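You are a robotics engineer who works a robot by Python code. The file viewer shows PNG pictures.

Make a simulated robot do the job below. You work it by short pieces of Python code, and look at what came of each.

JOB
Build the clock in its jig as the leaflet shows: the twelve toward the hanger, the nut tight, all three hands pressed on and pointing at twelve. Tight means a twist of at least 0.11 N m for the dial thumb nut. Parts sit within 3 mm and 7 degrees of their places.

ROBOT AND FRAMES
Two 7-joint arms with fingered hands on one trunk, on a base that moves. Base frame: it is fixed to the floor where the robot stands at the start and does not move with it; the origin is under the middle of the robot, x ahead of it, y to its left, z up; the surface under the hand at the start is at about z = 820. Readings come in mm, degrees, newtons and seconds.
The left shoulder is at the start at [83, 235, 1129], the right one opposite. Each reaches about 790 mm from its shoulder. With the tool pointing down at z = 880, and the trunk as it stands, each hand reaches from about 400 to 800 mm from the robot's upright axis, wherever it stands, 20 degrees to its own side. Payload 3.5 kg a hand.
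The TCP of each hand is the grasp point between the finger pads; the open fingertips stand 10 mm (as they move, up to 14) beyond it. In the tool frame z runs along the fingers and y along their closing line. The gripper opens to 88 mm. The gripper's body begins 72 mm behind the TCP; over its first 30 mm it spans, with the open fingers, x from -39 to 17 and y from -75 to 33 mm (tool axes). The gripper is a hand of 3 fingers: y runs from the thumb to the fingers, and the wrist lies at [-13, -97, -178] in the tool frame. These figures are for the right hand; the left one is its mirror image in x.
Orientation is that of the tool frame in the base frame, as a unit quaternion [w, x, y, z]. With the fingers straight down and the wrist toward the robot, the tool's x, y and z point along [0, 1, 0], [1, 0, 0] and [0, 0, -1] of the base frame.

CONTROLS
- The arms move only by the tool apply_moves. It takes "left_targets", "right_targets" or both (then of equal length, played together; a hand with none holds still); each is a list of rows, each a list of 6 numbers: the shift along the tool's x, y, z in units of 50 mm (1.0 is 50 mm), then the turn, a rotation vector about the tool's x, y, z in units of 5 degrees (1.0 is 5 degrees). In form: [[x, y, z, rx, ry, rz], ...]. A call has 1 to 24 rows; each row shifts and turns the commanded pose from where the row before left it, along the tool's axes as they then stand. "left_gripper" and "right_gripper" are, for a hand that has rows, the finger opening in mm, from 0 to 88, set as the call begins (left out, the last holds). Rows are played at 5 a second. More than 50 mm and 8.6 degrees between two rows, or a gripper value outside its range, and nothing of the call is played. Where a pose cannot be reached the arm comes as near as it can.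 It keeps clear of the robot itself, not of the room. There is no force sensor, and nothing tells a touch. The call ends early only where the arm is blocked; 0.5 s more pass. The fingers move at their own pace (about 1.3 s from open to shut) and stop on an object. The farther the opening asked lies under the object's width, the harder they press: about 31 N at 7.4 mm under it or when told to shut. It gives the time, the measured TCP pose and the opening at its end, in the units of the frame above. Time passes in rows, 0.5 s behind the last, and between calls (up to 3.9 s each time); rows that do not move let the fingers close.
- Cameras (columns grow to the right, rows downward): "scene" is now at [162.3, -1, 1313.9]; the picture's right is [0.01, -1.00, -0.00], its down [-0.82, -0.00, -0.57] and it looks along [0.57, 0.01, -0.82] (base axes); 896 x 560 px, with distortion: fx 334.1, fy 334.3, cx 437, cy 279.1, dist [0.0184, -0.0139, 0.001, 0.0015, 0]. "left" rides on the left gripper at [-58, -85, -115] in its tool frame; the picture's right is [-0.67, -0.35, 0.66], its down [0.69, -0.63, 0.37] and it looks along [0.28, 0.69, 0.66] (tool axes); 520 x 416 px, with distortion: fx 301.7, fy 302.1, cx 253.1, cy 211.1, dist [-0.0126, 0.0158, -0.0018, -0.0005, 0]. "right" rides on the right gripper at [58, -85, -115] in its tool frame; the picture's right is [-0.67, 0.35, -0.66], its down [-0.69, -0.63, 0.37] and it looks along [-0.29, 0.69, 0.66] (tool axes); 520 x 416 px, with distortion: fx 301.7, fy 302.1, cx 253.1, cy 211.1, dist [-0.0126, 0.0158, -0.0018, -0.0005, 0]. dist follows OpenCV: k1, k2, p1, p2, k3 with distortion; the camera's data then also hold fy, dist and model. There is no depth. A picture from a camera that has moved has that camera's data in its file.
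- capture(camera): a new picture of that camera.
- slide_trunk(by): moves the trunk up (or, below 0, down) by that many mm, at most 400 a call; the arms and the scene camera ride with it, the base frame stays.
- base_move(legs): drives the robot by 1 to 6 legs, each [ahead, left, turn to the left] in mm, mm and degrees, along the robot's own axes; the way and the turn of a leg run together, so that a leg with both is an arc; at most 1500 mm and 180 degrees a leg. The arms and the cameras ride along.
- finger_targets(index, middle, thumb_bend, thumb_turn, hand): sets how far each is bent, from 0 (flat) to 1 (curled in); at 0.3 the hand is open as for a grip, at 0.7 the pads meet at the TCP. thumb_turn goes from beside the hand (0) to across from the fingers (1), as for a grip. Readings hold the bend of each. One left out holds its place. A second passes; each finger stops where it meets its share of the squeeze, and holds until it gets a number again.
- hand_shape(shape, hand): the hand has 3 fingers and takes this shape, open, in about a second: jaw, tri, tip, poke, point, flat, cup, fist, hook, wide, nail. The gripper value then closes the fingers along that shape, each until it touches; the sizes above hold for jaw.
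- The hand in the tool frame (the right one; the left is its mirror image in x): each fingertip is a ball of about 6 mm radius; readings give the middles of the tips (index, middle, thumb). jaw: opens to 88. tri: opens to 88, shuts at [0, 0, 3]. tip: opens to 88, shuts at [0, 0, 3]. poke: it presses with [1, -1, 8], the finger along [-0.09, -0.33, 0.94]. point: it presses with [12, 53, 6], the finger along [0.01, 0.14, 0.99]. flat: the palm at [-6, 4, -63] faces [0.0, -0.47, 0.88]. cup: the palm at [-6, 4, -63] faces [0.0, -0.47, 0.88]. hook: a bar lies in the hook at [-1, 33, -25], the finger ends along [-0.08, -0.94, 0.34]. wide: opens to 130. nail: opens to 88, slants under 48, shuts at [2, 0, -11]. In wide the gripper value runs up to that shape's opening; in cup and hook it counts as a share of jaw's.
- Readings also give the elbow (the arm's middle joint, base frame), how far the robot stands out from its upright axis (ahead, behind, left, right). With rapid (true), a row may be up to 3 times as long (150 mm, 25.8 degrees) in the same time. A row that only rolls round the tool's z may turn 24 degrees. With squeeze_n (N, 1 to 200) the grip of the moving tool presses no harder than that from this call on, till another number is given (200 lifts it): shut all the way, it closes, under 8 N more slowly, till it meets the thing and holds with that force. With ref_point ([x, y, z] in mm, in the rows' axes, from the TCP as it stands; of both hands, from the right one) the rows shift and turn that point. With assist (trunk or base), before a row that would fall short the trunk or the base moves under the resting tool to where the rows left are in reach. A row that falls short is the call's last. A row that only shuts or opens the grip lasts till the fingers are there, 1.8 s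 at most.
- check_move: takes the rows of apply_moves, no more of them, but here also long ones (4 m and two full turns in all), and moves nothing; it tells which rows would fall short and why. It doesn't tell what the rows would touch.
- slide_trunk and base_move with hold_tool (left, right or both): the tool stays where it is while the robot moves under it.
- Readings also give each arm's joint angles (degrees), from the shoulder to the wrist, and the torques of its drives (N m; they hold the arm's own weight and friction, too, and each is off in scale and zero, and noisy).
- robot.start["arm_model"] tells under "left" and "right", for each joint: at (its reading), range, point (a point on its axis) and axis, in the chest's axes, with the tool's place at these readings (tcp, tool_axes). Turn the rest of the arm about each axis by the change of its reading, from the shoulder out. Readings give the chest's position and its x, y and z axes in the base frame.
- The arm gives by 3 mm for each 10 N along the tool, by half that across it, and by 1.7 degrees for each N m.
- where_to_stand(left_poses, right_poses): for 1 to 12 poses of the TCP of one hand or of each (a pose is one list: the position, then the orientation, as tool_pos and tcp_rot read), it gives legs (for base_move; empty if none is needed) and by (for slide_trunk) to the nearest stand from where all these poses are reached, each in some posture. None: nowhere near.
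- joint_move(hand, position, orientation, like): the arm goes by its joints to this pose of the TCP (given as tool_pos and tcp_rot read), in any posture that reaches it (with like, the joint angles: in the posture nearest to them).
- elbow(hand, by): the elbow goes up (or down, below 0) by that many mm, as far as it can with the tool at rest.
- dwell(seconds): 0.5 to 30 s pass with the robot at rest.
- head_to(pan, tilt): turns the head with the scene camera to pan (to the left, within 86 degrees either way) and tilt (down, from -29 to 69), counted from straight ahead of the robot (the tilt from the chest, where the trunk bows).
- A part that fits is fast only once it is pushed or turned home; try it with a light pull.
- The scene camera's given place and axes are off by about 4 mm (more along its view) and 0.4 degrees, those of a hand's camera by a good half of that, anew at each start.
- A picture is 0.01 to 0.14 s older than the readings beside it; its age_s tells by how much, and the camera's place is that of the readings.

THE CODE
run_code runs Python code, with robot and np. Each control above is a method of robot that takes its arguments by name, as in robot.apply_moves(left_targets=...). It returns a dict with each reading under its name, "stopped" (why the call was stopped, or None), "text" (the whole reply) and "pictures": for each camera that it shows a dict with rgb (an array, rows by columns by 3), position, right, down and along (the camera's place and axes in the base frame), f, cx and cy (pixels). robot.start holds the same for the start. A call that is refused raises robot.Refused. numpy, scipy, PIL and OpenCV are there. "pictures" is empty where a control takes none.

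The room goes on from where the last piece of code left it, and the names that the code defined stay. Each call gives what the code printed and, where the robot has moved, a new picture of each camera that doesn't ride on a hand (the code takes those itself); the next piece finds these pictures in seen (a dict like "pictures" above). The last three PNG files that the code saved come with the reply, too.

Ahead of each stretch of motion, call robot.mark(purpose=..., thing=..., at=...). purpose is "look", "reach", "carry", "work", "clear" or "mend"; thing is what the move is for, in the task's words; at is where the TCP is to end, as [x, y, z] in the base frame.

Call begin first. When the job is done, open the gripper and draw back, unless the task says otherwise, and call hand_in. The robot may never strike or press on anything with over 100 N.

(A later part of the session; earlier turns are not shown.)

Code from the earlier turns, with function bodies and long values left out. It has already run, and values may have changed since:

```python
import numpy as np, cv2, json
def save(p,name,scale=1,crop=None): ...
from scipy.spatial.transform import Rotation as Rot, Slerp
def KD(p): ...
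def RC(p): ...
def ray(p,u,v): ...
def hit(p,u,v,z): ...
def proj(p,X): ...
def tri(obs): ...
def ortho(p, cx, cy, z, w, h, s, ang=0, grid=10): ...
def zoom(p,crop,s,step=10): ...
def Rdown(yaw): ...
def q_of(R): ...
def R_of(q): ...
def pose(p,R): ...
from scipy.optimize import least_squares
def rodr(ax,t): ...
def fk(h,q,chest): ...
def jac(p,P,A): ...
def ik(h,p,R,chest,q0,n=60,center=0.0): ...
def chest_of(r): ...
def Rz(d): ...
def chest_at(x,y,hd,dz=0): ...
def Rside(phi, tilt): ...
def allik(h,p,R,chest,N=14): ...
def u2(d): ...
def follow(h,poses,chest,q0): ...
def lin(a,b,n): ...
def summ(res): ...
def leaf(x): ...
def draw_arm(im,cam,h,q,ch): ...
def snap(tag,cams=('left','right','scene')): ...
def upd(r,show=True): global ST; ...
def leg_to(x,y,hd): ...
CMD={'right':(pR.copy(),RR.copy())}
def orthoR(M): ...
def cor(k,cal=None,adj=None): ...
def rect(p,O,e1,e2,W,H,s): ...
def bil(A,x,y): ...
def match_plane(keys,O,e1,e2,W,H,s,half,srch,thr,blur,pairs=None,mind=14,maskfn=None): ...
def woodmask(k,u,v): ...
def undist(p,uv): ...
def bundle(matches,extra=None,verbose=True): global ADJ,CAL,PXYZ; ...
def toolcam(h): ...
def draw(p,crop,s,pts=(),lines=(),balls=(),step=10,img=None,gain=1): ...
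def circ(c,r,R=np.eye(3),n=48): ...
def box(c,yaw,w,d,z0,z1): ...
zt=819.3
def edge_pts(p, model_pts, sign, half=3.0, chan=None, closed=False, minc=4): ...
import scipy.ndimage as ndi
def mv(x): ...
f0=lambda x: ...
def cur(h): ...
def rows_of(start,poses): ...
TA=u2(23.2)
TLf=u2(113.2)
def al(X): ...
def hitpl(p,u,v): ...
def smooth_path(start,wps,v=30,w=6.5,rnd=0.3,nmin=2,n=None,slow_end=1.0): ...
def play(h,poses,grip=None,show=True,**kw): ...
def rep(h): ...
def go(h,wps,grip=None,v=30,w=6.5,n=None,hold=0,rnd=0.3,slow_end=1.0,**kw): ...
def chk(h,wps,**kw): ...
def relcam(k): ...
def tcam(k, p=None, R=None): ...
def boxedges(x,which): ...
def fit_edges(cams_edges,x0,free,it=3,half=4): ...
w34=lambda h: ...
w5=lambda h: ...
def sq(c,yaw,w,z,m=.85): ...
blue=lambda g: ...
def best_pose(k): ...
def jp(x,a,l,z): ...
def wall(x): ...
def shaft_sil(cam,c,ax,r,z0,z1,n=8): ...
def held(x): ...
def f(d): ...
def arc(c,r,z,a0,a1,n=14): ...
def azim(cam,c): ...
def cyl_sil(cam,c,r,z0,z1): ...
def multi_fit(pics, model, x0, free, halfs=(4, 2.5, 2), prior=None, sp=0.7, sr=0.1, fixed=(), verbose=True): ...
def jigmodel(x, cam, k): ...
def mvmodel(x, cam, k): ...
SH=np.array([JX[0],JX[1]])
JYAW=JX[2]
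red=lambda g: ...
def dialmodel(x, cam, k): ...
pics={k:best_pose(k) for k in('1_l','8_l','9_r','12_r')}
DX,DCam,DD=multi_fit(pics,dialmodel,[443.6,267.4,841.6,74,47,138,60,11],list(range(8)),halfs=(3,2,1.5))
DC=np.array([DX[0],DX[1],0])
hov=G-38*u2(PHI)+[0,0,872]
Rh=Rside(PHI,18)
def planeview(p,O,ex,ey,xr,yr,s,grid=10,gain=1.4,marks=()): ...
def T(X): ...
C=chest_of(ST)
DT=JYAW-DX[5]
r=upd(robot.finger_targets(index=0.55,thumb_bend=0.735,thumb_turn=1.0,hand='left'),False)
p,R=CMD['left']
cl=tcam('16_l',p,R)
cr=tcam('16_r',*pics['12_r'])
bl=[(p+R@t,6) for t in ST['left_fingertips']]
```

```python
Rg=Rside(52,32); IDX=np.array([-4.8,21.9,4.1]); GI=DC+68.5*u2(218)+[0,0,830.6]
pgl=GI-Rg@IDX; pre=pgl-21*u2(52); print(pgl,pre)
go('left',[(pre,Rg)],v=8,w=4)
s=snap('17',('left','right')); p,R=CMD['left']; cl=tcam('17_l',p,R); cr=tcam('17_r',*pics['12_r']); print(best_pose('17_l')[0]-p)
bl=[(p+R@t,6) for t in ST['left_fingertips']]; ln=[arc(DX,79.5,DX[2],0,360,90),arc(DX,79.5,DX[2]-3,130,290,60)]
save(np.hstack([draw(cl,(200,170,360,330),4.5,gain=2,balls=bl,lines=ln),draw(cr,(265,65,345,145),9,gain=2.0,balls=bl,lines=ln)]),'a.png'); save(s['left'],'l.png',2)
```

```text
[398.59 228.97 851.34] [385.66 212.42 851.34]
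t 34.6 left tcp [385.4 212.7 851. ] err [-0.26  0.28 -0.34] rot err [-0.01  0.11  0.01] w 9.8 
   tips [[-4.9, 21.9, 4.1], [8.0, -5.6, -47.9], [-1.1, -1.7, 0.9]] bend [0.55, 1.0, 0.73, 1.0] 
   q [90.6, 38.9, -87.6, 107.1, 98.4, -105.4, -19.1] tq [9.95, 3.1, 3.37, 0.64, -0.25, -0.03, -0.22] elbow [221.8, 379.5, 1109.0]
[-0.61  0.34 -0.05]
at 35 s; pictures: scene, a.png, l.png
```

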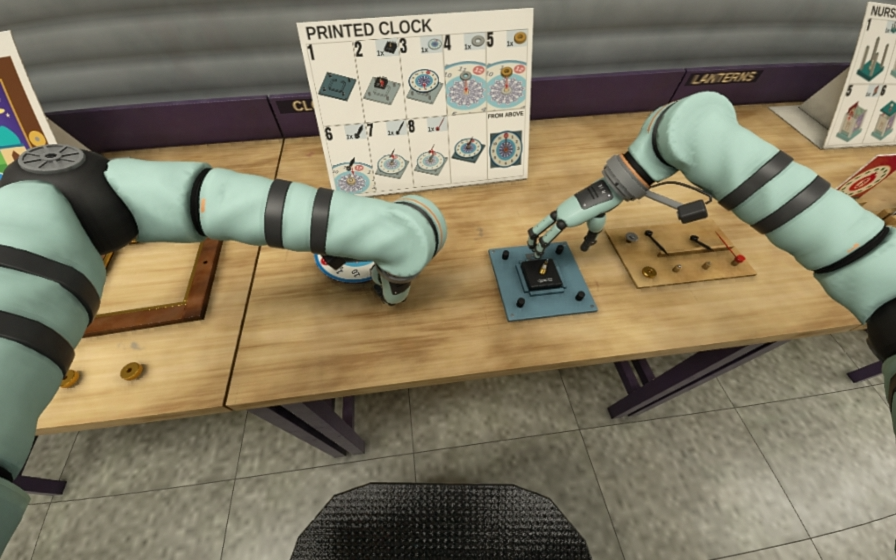

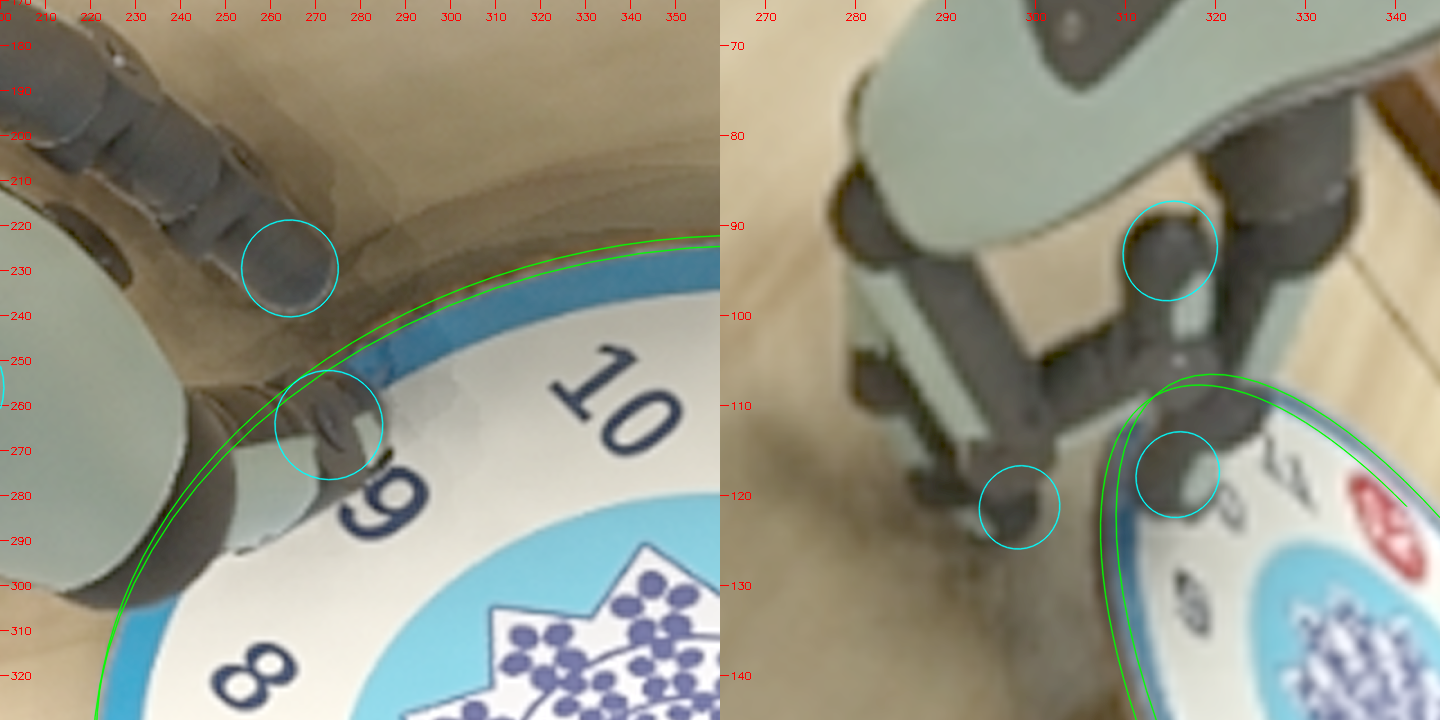

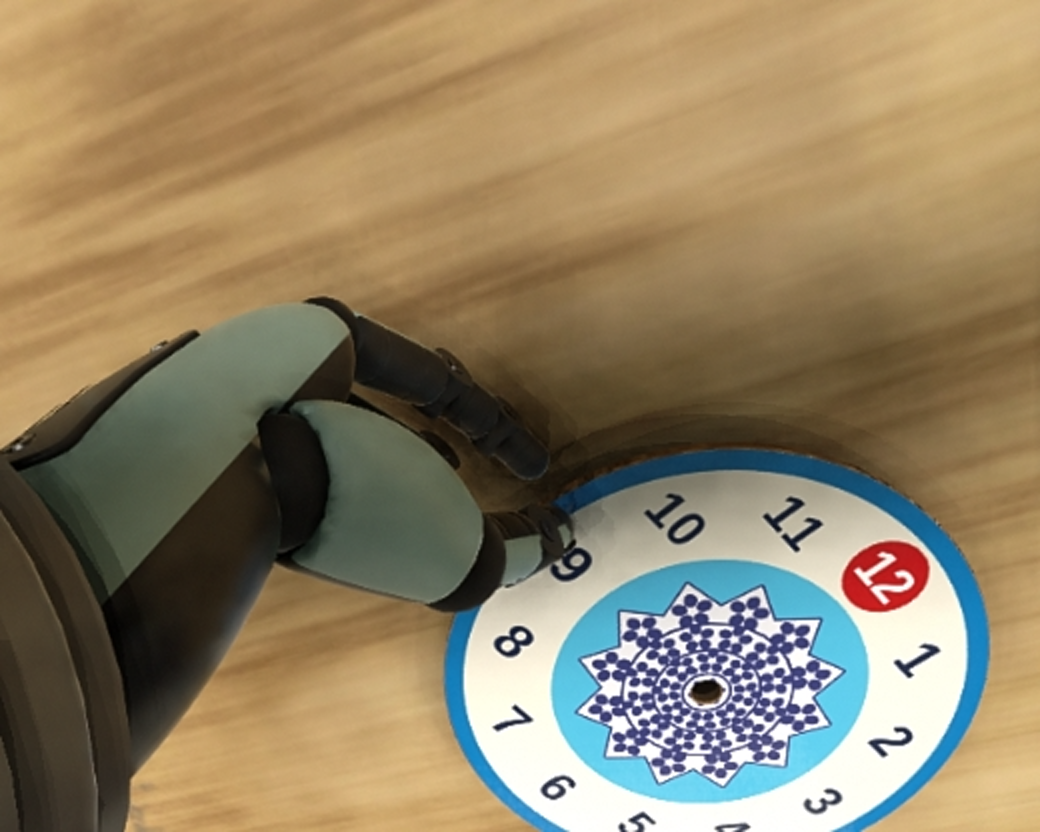

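```python
def dialR(x): return Rot.from_rotvec(np.radians([x[3],x[4],0])).as_matrix()@Rz(x[5])
def dial_edges(x,vis):
    R=dialR(x); c=np.array(x[:3]); out=[]
    for rad,key,sg in((DX[3],'ring',1),(DX[4],'cyan',-1)):
        for a0,a1 in vis[key]:   # clock hours
            t=np.radians(-30*np.linspace(a0,a1,max(6,int(abs(a1-a0)*9)))); out.append(c+(np.c_[rad*np.cos(t),rad*np.sin(t),0*t])@R.T)
    if vis.get('red',True):
        t=np.radians(np.arange(0,360,12.)); out.append(c+np.c_[DX[6]+DX[7]*np.cos(t),DX[7]*np.sin(t),0*t]@R.T)
    return out
def fit_dial(cams,x0,free=range(6),halfs=(5,2.5,1.5),verbose=True):
    x=np.array(x0,float); free=list(free)
    for half in halfs:
        obs=[[edge_pts(c,E,0,half,chan=lambda g:g[...,0]*.6+g[...,1]*.4,minc=8) for E in dial_edges(x,vis)] for c,vis in cams]
        def f(y):
            xx=x.copy(); xx[free]=y; out=[]
            for (c,vis),ob in zip(cams,obs):
                for E,e in zip(dial_edges(xx,vis),ob):
                    if e: out.append(((np.atleast_2d(proj(c,E[[o[0] for o in e]]))-np.array([o[1] for o in e]))*np.array([o[2] for o in e])).sum(1))
            return np.concatenate(out)
        s=least_squares(f,x[free],loss='cauchy',f_scale=.3); x[free]=s.x
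    if verbose: print('dial',x,'n',len(s.fun),'med',round(float(np.median(np.abs(s.fun))),2))
    return x
VL=dict(ring=[(9.8,15.6),(6.2,8.2)],cyan=[(0,12)])
D17=fit_dial([(cl,VL)],[DX[0],DX[1],DX[2],0,0,DX[5]])
D14=fit_dial([(tcam('14_l',hov,Rh),dict(ring=[(9.6,19.3)],cyan=[(9.8,20)]))],[DX[0],DX[1],DX[2],0,0,DX[5]])
save(draw(cl,(280,212,400,262),9,gain=1.8,lines=[arc(D17,79.5,D17[2]-k,130,260,60) for k in(0,3,6)]),'a.png')
```

```text
dial [443.61 268.22 840.83  -0.02   0.13 138.2 ] n 201 med 0.1
dial [443.95 268.14 841.3   -0.04   0.02 137.98] n 208 med 0.1
at 35 s; pictures: a.png
```

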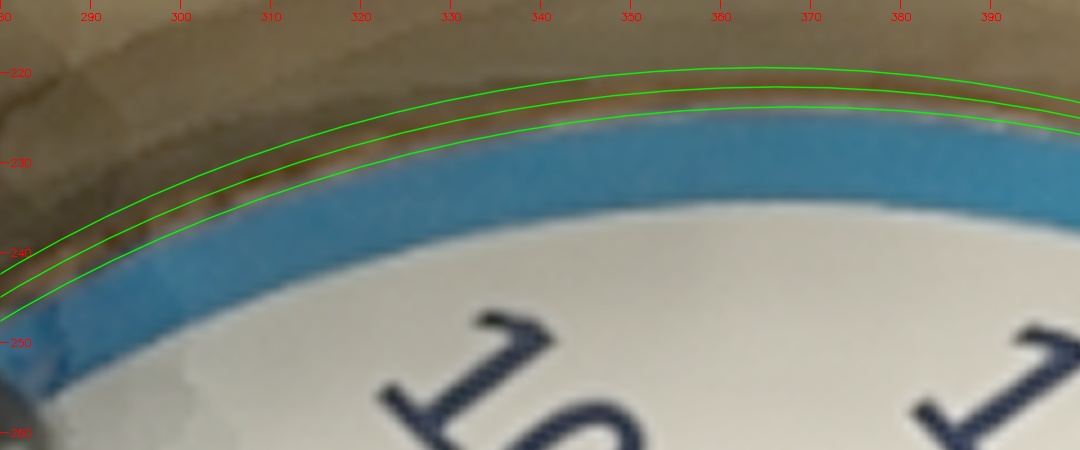

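```python
pgl2=pgl+[-0.2,0.5,-1.5]
go('left',[(pre+[0,0,-1.5]+3*u2(52),Rg),(pgl2,Rg)],v=5)
s=snap('18',('left','right')); p,R=CMD['left']; cl=tcam('18_l',p,R); cr=tcam('18_r',*pics['12_r']); print(best_pose('18_l')[0]-p)
VL=dict(ring=[(9.8,15.4),(6.4,7.9)],cyan=[(9.3,20.3)])
D18=fit_dial([(cl,VL)],D17,halfs=(8,3,1.5))
bl=[(p+R@t,6) for t in ST['left_fingertips']]; ln=[arc(D18,80,D18[2],0,360,90),arc(D18,80,D18[2]-4,130,290,60)]
save(np.hstack([draw(cl,(200,170,360,330),4.5,gain=2,balls=bl,lines=ln),draw(cr,(275,75,355,155),9,gain=2.0,balls=bl,lines=ln)]),'a.png')
print([p+R@t for t in ST['left_fingertips']])
```

```text
t 36.3 left tcp [399.3 230.4 849.9] err [0.91 0.93 0.06] rot err [-0.05 -0.03 -0.19] w 9.8 
   tips [[-4.9, 21.9, 4.1], [8.0, -5.6, -47.9], [-1.1, -1.7, 0.9]] bend [0.55, 1.0, 0.73, 1.0] 
   q [88.8, 40.6, -85.8, 104.9, 97.2, -105.0, -23.6] tq [10.2, 3.13, 3.34, 0.45, -0.2, -0.03, -0.14] elbow [216.1, 389.3, 1103.4]
[ 0.84  0.94 -0.07]
dial [443.2  268.24 840.95  -0.01   0.06 138.2 ] n 192 med 0.1
[array([389.52, 226.08, 829.1 ]), array([381.51, 194.87, 879.98]), array([398.55, 231.46, 850.81])]
at 36 s; pictures: scene, a.png
```

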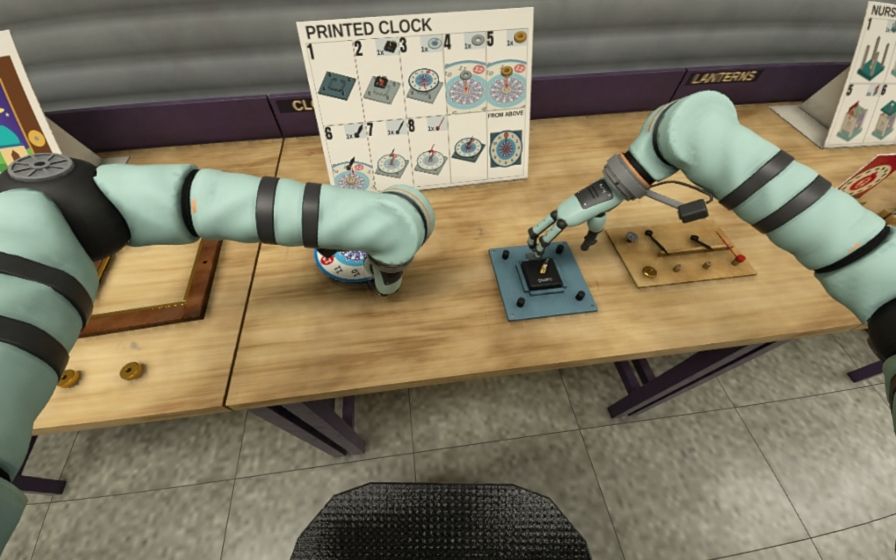

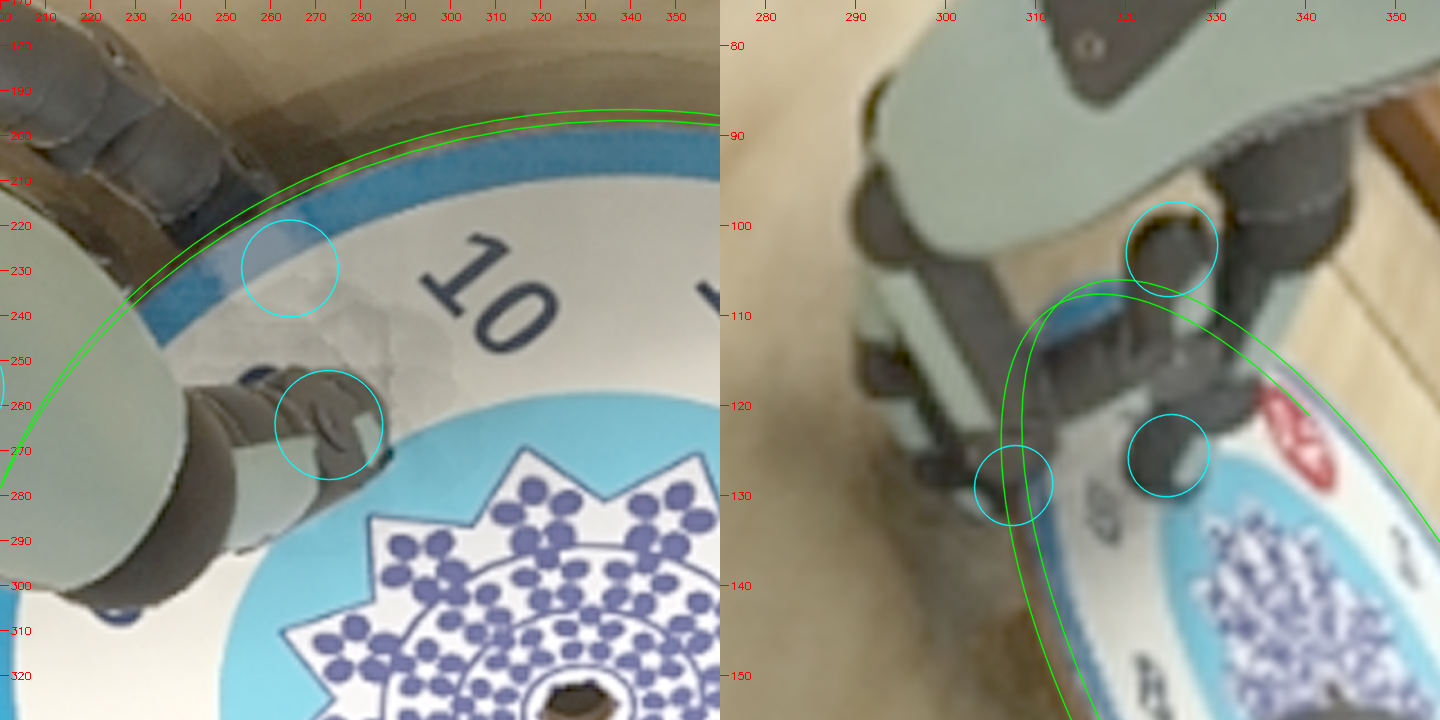

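```python
r=upd(robot.finger_targets(index=0.63,thumb_bend=0.825,thumb_turn=0.968,hand='left'),False); rep('left')
def lookL(tag,x0,vis=None,halfs=(8,3,1.5)):
    s=snap(tag,('left','right')); p,R=CMD['left']; cl=tcam(tag+'_l',p,R)
    D=fit_dial([(cl,vis or VL)],x0,halfs=halfs); tp=[p+R@t for t in ST['left_fingertips']]; Rd=dialR(D); n=Rd[:,2]
    print('tips',tp,'over top',[round(float((t-D[:3])@n),1) for t in tp],'radius',[round(float(np.linalg.norm((t-D[:3])-n*((t-D[:3])@n))),1) for t in tp],'thumb-index in tool-level',(tp[2]-tp[0])@np.array([u2(np.degrees(np.arctan2(R[1,2],R[0,2]))),R[:,0],[0,0,1]]).T)
    return s,cl,D,tp
s,cl,D19,tp=lookL('19',D18); cr=tcam('19_r',*pics['12_r']); bl=[(t,6) for t in tp]; ln=[circ(D19[:3],80,dialR(D19),90)]
save(np.hstack([draw(cl,(200,170,360,330),4.5,gain=2,balls=bl,lines=ln+dial_edges(D19,VL)),draw(cr,(275,75,355,155),9,gain=2.0,balls=bl,lines=ln)]),'a.png')
```

```text
t 37.4 left tcp [400.8 228.7 851.4] err [ 2.41 -0.77  1.56] rot err [ 0.19 -0.28 -0.17] w 0.1 
   tips [[-5.8, 17.7, 3.9], [8.0, -5.6, -47.9], [-7.6, 7.8, -5.2]] bend [0.58, 1.0, 0.76, 0.99] 
   q [88.9, 40.6, -85.8, 105.0, 97.1, -105.1, -23.5] tq [8.72, 2.19, 2.42, 0.09, 0.59, 0.46, -0.07] elbow [217.0, 389.8, 1103.6]
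dial [442.4  268.42 839.61  -0.05   0.26 138.04] n 192 med 0.1
tips [array([390.08, 228.25, 832.77]), array([381.51, 194.87, 879.98]), array([387.14, 227.41, 845.99])] over top [-7.1, 40.0, 6.1] radius [65.9, 95.6, 68.8] thumb-index in tool-level [-2.47 -1.8  13.22]
at 37 s; pictures: scene, a.png
```

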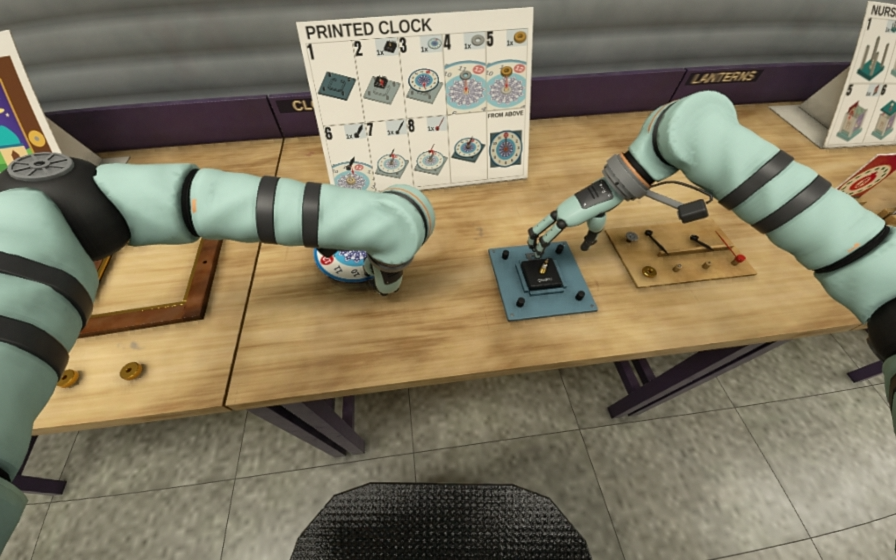

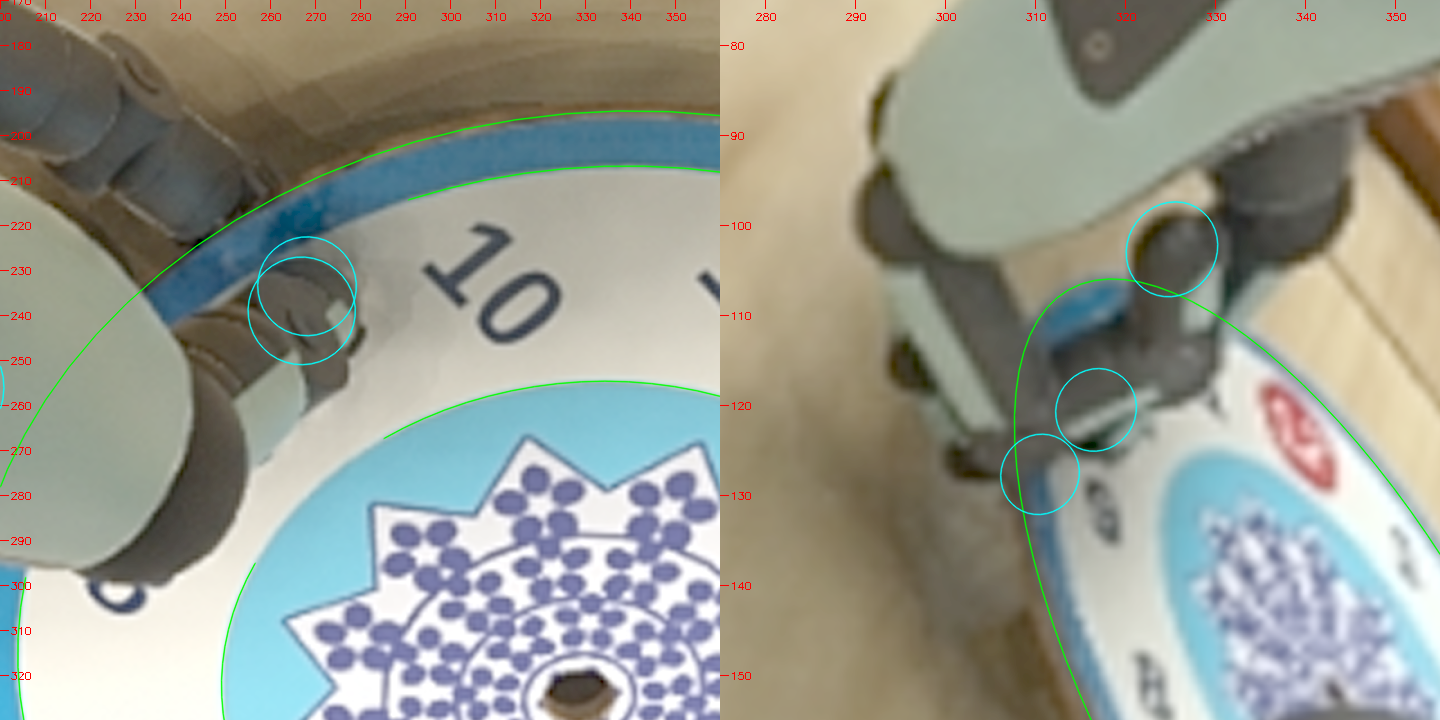

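```python
robot.mark(purpose='carry',thing='dial',at=[459,3,855])
go('left',[(CMD['left'][0]+[0,0,12],Rg)],v=4)
x0=D19.copy(); x0[2]+=12
s,cl,D20,tp=lookL('20',x0,halfs=(12,5,2,1.5)); cr=tcam('20_r',*pics['12_r']); bl=[(t,6) for t in tp]; ln=[circ(D20[:3],80,dialR(D20),90)]
save(np.hstack([draw(cl,(200,170,520,416),2.9,gain=1.5,balls=bl,lines=ln+dial_edges(D20,VL))[:710],draw(cr,(285,75,375,175),7.2,gain=2.0,balls=bl,lines=ln)[:710]]),'a.png')
```

```text
t 38.6 left tcp [400.1 229.6 860.8] err [ 1.71  0.13 -1.04] rot err [ 0.19 -0.11 -0.18] w 0.1 
   tips [[-6.6, 18.5, 4.8], [8.0, -5.6, -47.9], [-9.4, 10.0, -6.1]] bend [0.57, 1.0, 0.79, 0.98] 
   q [90.2, 41.3, -85.5, 105.7, 98.9, -105.8, -23.2] tq [10.02, 2.95, 3.24, -0.27, -0.08, 0.07, -0.19] elbow [220.6, 390.5, 1110.6]
dial [442.26 268.45 846.65  -4.53   0.88 138.09] n 192 med 0.1
tips [array([389.66, 229.01, 843.61]), array([381.51, 194.87, 891.98]), array([384.54, 227.  , 856.6 ])] over top [-6.9, 38.4, 5.8] radius [65.4, 98.4, 71.5] thumb-index in tool-level [-4.74 -2.8  12.98]
at 39 s; pictures: scene, a.png
```

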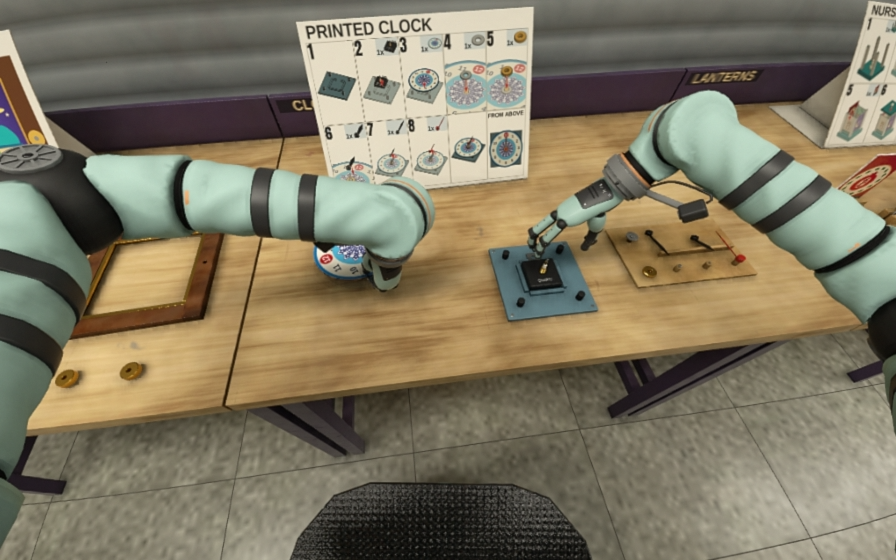

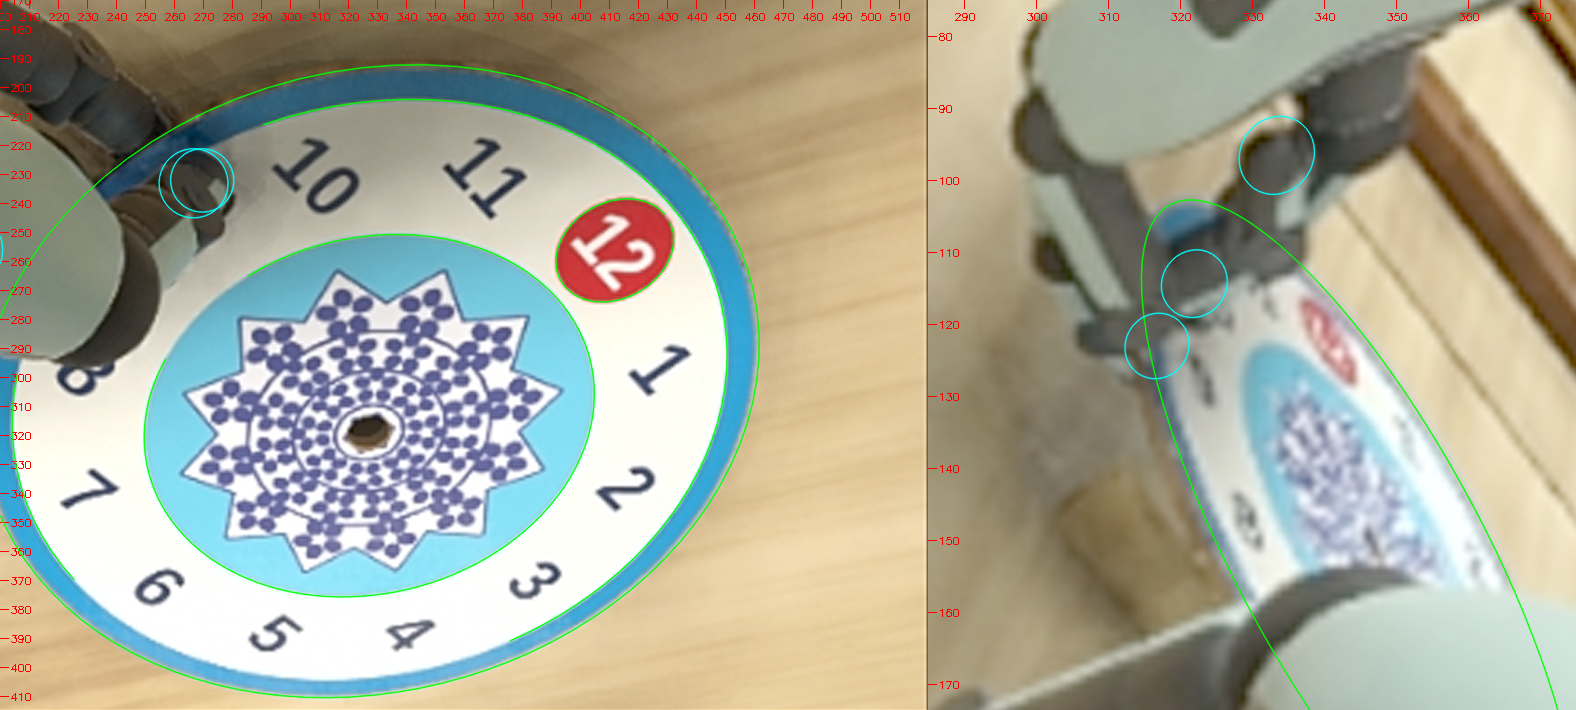

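```python
r=upd(robot.finger_targets(thumb_bend=0.85,thumb_turn=0.985,hand='left'),False); rep('left')
s,cl,D21,tp=lookL('21',D20,halfs=(12,5,2,1.5)); cr=tcam('21_r',*pics['12_r']); bl=[(t,6) for t in tp]; ln=[circ(D21[:3],80,dialR(D21),90)]
save(np.hstack([draw(cl,(200,180,320,300),6,gain=1.8,lines=ln)[:710],draw(cr,(285,75,375,175),7.2,gain=2.0,lines=ln)[:710]]),'a.png')
```

```text
t 39.5 left tcp [400.  229.4 861.2] err [ 1.61 -0.07 -0.64] rot err [ 0.04 -0.07  0.07] w 0.1 
   tips [[-4.7, 18.7, 5.4], [8.0, -5.6, -47.9], [-4.1, 10.8, -6.5]] bend [0.57, 1.0, 0.79, 1.0] 
   q [90.3, 41.2, -85.4, 105.6, 99.1, -105.8, -23.2] tq [10.54, 2.92, 3.54, 0.5, -0.1, -0.05, -0.21] elbow [215.3, 390.3, 1112.5]
dial [443.87 267.83 845.11  -1.86   4.49 138.71] n 192 med 0.1
tips [array([391.41, 228.16, 843.12]), array([381.51, 194.87, 891.98]), array([388.24, 223.14, 856.13])] over top [-7.4, 39.4, 5.2] radius [65.4, 99.3, 72.0] thumb-index in tool-level [-5.91  0.6  13.01]
at 40 s; pictures: scene, a.png
```

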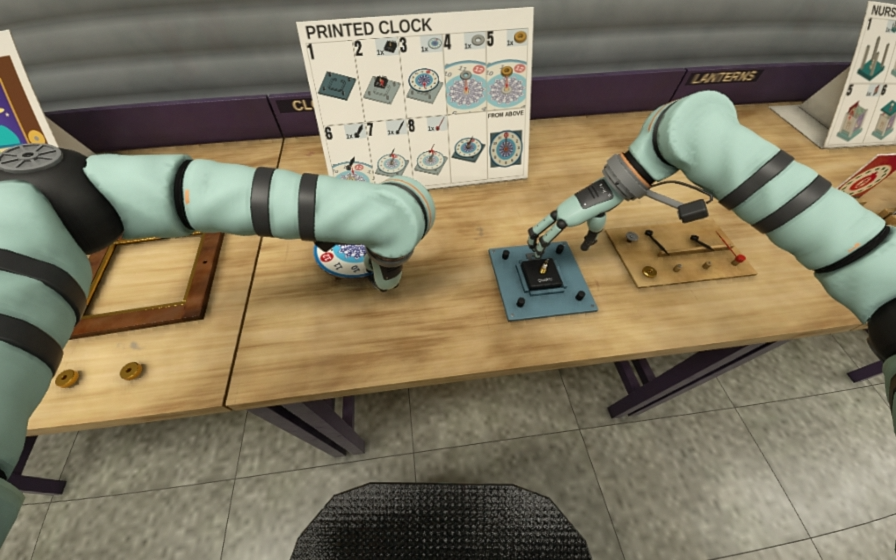

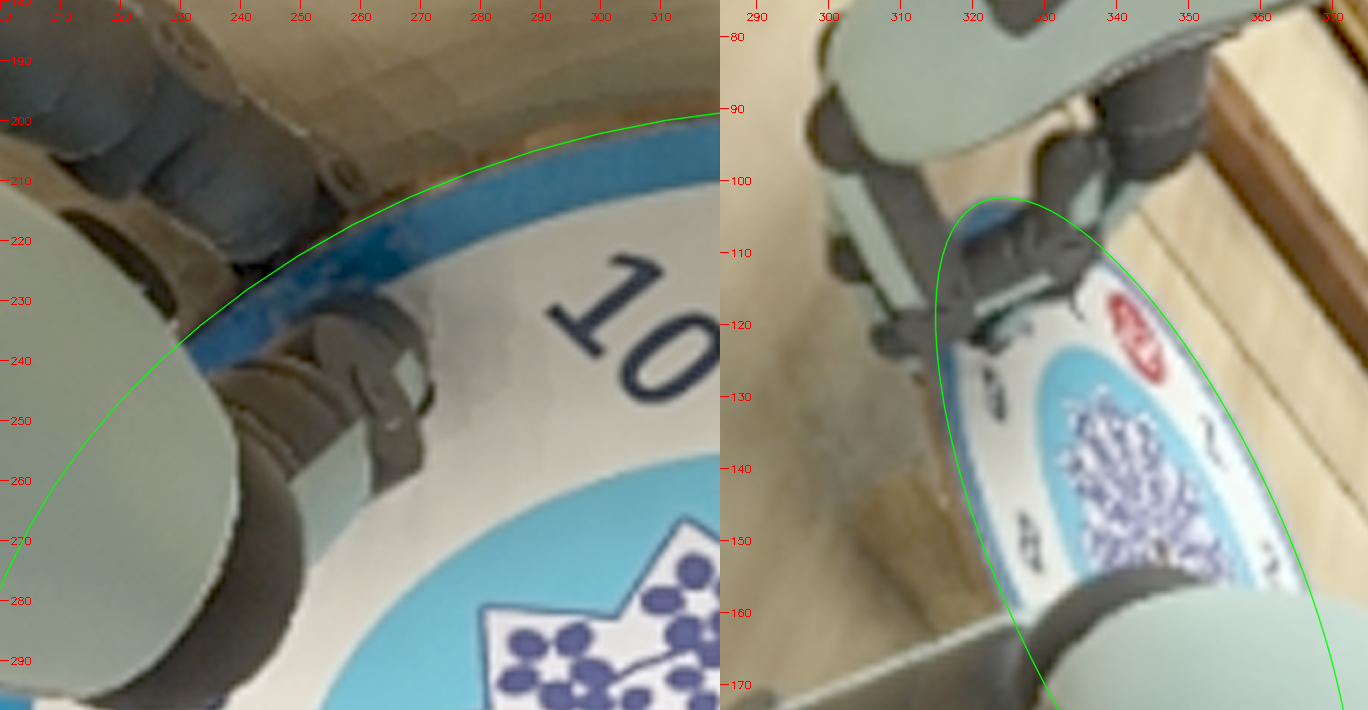

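```python
def grip_rel(D,pose):
    p,R=pose; return R.T@(np.array(D[:3])-p),R.T@dialR(D)
def tool_for(rel,c,yaw,rx=0,ry=0):
    R=dialR([0,0,0,rx,ry,yaw])@rel[1].T; return np.array(c,float)-R@rel[0],R
REL=grip_rel(D21,CMD['left'])
tgt=tool_for(REL,[DX[0],DX[1]-5,875],D21[5]-3)
go('left',[tgt],v=8,w=2)
s,cl,D22,tp=lookL('22',[DX[0],DX[1]-5,875,0,0,D21[5]-3],halfs=(12,5,2,1.5)); cr=tcam('22_r',*pics['12_r']); ln=[circ(D22[:3],80,dialR(D22),90)]
save(np.hstack([draw(cl,(200,170,520,416),2.9,gain=1.5,lines=ln+dial_edges(D22,VL))[:710],draw(cr,(285,55,395,175),6,gain=2.0,lines=ln)[:710]]),'a.png')
```

```text
t 40.9 left tcp [394.6 226.6 885.2] err [-0.61  0.25 -1.67] rot err [-0.06  0.11  0.09] w 0.1 
   tips [[-5.8, 19.5, 5.2], [8.0, -5.6, -47.9], [-4.1, 10.8, -6.5]] bend [0.56, 1.0, 0.8, 1.0] 
   q [92.7, 43.1, -85.8, 111.5, 97.0, -107.5, -20.3] tq [9.82, 2.84, 3.45, -0.37, -0.38, -0.13, -0.2] elbow [215.4, 394.9, 1126.7]
dial [446.35 262.37 866.18   1.4    4.23 134.79] n 105 med 0.43
tips [array([388.51, 226.24, 866.97]), array([374.24, 191.87, 914.45]), array([385.24, 220.74, 880.17])] over top [-2.6, 44.5, 10.5] radius [68.2, 102.6, 74.5] thumb-index in tool-level [-6.27  1.7  13.21]
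at 41 s; pictures: scene, a.png
```

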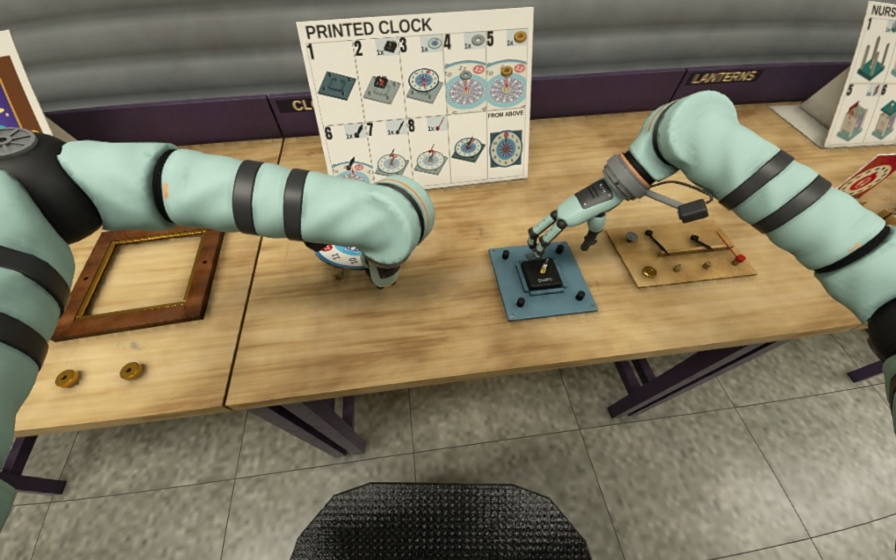

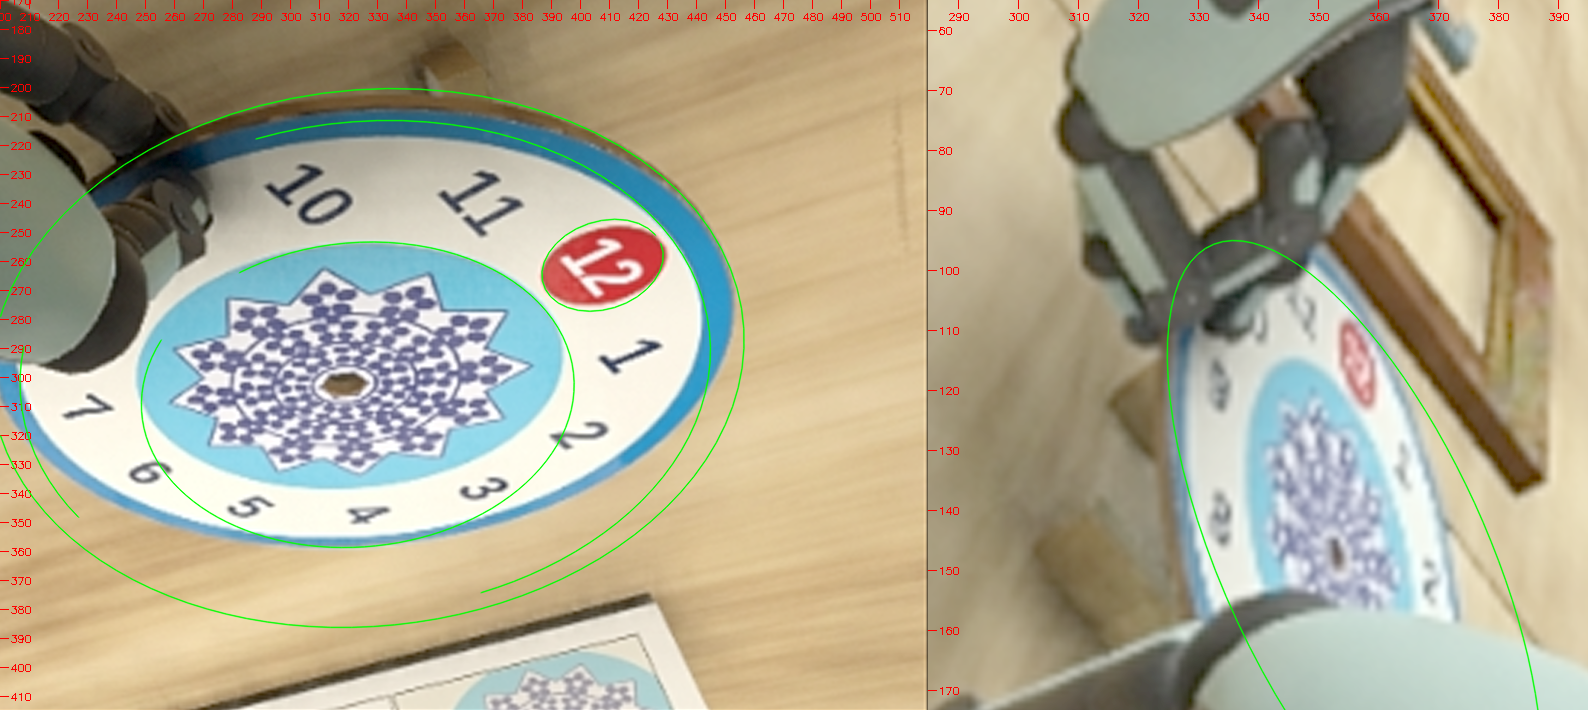

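```python
def dial_init(cam,hole,twelve,six,three,nine,x0):
    def f(x):
        R=dialR(x);c=np.array(x[:3]);P=[c,c+R@[60.5,0,0]];uv=[hole,twelve]
        for hr,u in((6,six),(3,three),(10,nine)):
            if u is not None: P.append(c+R@(60*u2(-30*hr)));uv.append(u)
        return (proj(cam,np.array(P))-np.array(uv)).ravel()
    return least_squares(f,x0).x
x0=dial_init(cl,(318.5,302.3),(408,261),(251,333),(366.5,338),(305,237),D22); print(x0)
VL=dict(ring=[(9.8,15.4),(6.4,7.6)],cyan=[(9.3,20.3)])
D22=fit_dial([(cl,VL)],x0); Rd=dialR(D22); n=Rd[:,2]; p,R=CMD['left']
print('slope fwd',np.degrees(np.arcsin(-n@u2(49))),'left',np.degrees(np.arcsin(-n@u2(139))))
print('over top',[round(float((t-D22[:3])@n),1) for t in tp],'in-plane',[Rd.T@(t-D22[:3]) for t in tp])
for a,l in[(55,35),(55,-35),(55,45),(55,-45)]:
    X=DC+a*TA+l*TLf; print(a,l,D22[2]-(n[:2]@(X-D22[:3])[:2])/n[2])
print('lowest rim',circ(D22[:3],80,Rd,90)[:,2].min())
fw=u2(49); O=tp[0].copy()
save(planeview(cr,O,fw,np.array([0,0,1.]),(-60,50),(-30,50),9,marks=[((t-O)@fw,(t-O)[2],6) for t in (tp[0],tp[2])],gain=2),'a.png')
save(draw(cl,(205,175,305,285),9,gain=2.2,balls=[(tp[0],6),(tp[2],6)]),'b.png')
```

```text
[441.64 260.13 862.44   0.88  14.91 134.39]
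dial [443.64 261.14 860.41   0.95  14.7  133.96] n 189 med 0.1
slope fwd -8.867496922051345 left 11.669475019759714
over top [-7.1, 35.8, 5.0] in-plane [array([13.09, 63.86, -7.08]), array([  6.89, 105.87,  35.78]), array([13.82, 72.24,  4.96])]
55 35 851.7450067670865
55 -35 843.4204315214067
55 45 852.9342318021836
55 -45 842.2312064863097
lowest rim 840.072077851801
at 41 s; pictures: a.png, b.png
```

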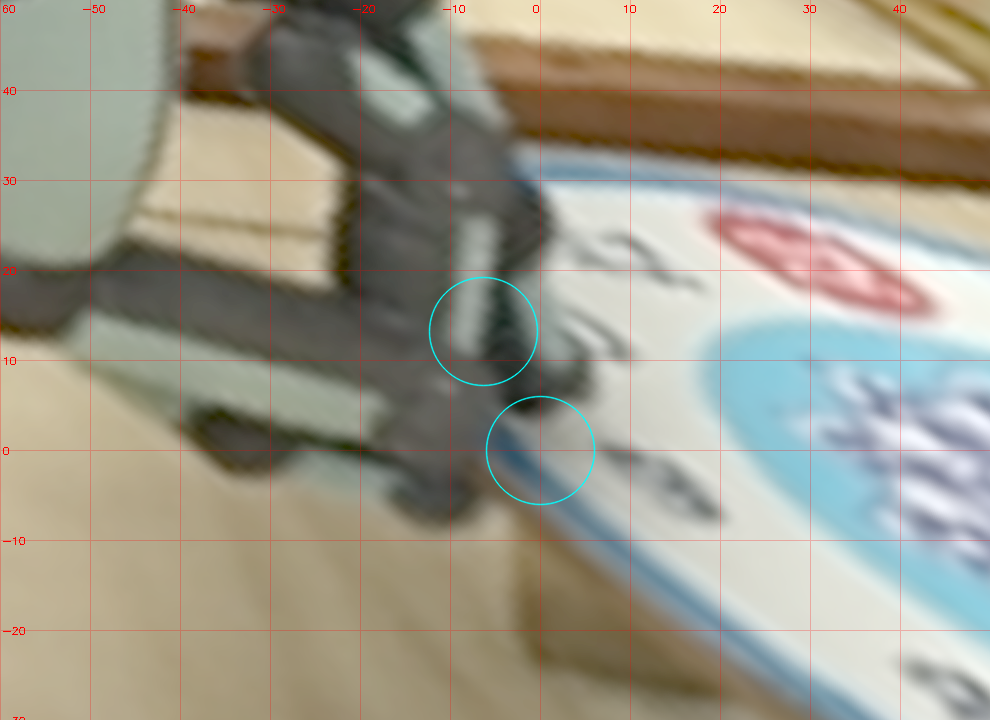

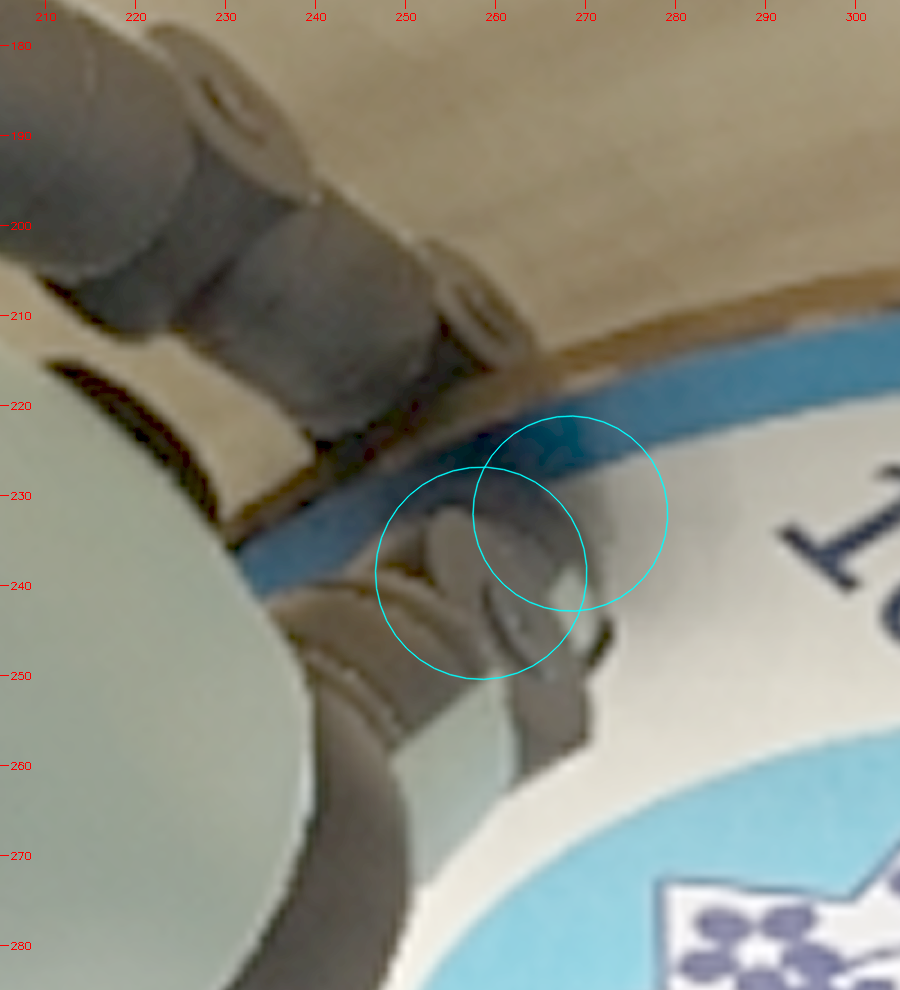

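```python
REL=grip_rel(D22,CMD['left']); C=chest_of(ST)
for ex in (0,1):
    rel=REL if ex==0 else (REL[0],REL[1]@Rot.from_rotvec(np.radians([0,0,0])).as_matrix())
    pth=[tool_for(rel,c,y) for c,y in zip(lin([DX[0],DX[1],890],[SH[0],SH[1],890],8),np.linspace(D22[5],JYAW,8))]+[tool_for(rel,[SH[0],SH[1],845],JYAW)]
    res=follow('left',pth,C,ST['left_joint angles']); print(summ(res),res[0][0].round(),res[4][0].round(),res[-1][0].round(),res[-1][4].round()); break
R=pth[-1][1]; print(pth[-1][0],R[:,2],R[:,0],np.degrees(np.arcsin(-R[2,2])))
print(robot.check_move(left_targets=rows_of(CMD['left'],pth))['text'])
```

```text
(e0 m1 s0.31 z959) [  93.   47.  -89.  122.   81. -106.   -9.] [ 82.  52. -78. 123.  69. -65. -89.] [  63.   19.  -46.   82.  101.  -88. -170.] [198. 318. 959.]
[460.36   7.14 858.87] [ 0.36 -0.88 -0.31] [-0.87 -0.44  0.24] 18.0316855997069
every row is in reach
left fingertips at the last pose, as now bent (base frame): [[461.0, 9.0, 838.0], [439.0, 45.0, 881.0], [458.0, 17.0, 850.0]]
at 41 s; pictures: scene
```

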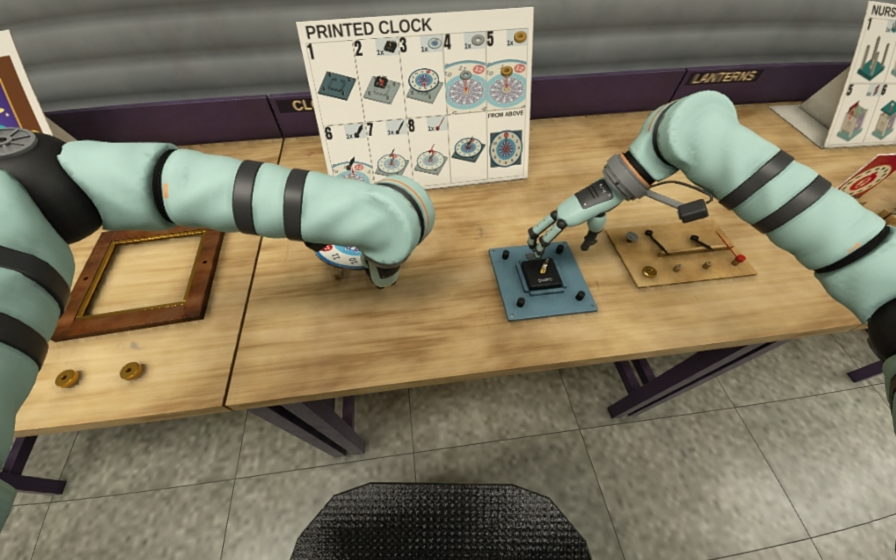

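```python
r=upd(robot.finger_targets(thumb_turn=0.977,hand='left'),False); rep('left')
def dial_auto(cam,x0,vis=None):
    # coarse search over the tilt about the pinch, then fine fit
    vis=vis or VL; best=None; p,R=CMD['left']; piv=p+R@np.array(ST['left_fingertips'][0])+[0,0,6]; R0=dialR(x0); c0=np.array(x0[:3])
    g=ndi.gaussian_filter(np.asarray(cam['rgb']).astype(np.float32)[...,0],1.5); t=np.radians(np.arange(-120,150,6.)*-1); 
    ring=lambda r:np.c_[r*np.cos(t),r*np.sin(t),0*t]
    A=np.r_[ring(71),ring(50)];B=np.r_[ring(76),ring(43.5)]
    for rx in range(-18,19,2):
        for ry in range(-18,19,2):
            Q=Rot.from_rotvec(np.radians([rx,ry,0])).as_matrix(); c=piv+Q@(c0-piv); Rr=Q@R0
            a=proj(cam,c+A@Rr.T);b=proj(cam,c+B@Rr.T); sc=np.mean(ndi.map_coordinates(g,a.T[::-1],order=1,mode='nearest')-ndi.map_coordinates(g,b.T[::-1],order=1,mode='nearest'))
            if best is None or sc>best[0]: best=(sc,c,Rr)
    _,c,Rr=best; x=least_squares(lambda y:(dialR([0,0,0,*y])-Rr).ravel(),x0[3:]).x
    return fit_dial([(cam,vis)],np.r_[c,x],halfs=(5,3,1.5))
def lookL(tag,x0,cams=('left','right'),vis=None):
    s=snap(tag,cams); p,R=CMD['left']; cl=tcam(tag+'_l',p,R); D=dial_auto(cl,np.array(x0,float),vis); n=dialR(D)[:,2]; ph=np.degrees(np.arctan2(R[1,2],R[0,2]))
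    tp=[p+R@t for t in ST['left_fingertips']]
    print('slope fwd %.1f left %.1f'%(np.degrees(np.arcsin(-n@u2(ph))),np.degrees(np.arcsin(-n@u2(ph+90)))),'tips in dial',[dialR(D).T@(t-D[:3]) for t in (tp[0],tp[2])],'lowest rim %.1f'%circ(D[:3],80,dialR(D),90)[:,2].min())
    return s,cl,D,tp
s,cl,D23,tp=lookL('23',D22)
save(draw(cl,(200,170,520,416),2.9,gain=1.5,lines=dial_edges(D23,VL)),'a.png')
```

```text
t 41.8 left tcp [394.9 226.2 885.5] err [-0.31 -0.15 -1.37] rot err [0.06 0.17 0.17] w 0.1 
   tips [[-5.8, 19.5, 5.2], [8.0, -5.6, -47.9], [-9.0, 9.9, -5.3]] bend [0.56, 1.0, 0.79, 0.98] 
   q [92.8, 43.0, -85.8, 111.4, 97.2, -107.5, -20.3] tq [10.37, 2.83, 3.6, -0.2, -0.4, -0.14, -0.19] elbow [215.4, 395.4, 1127.5]
dial [443.38 261.56 862.36 -11.38   4.64 133.96] n 189 med 0.08
slope fwd -11.5 left -4.2 tips in dial [array([12.76, 63.79, -6.86]), array([14.98, 71.42,  5.36])] lowest rim 845.3
at 42 s; pictures: scene, a.png
```

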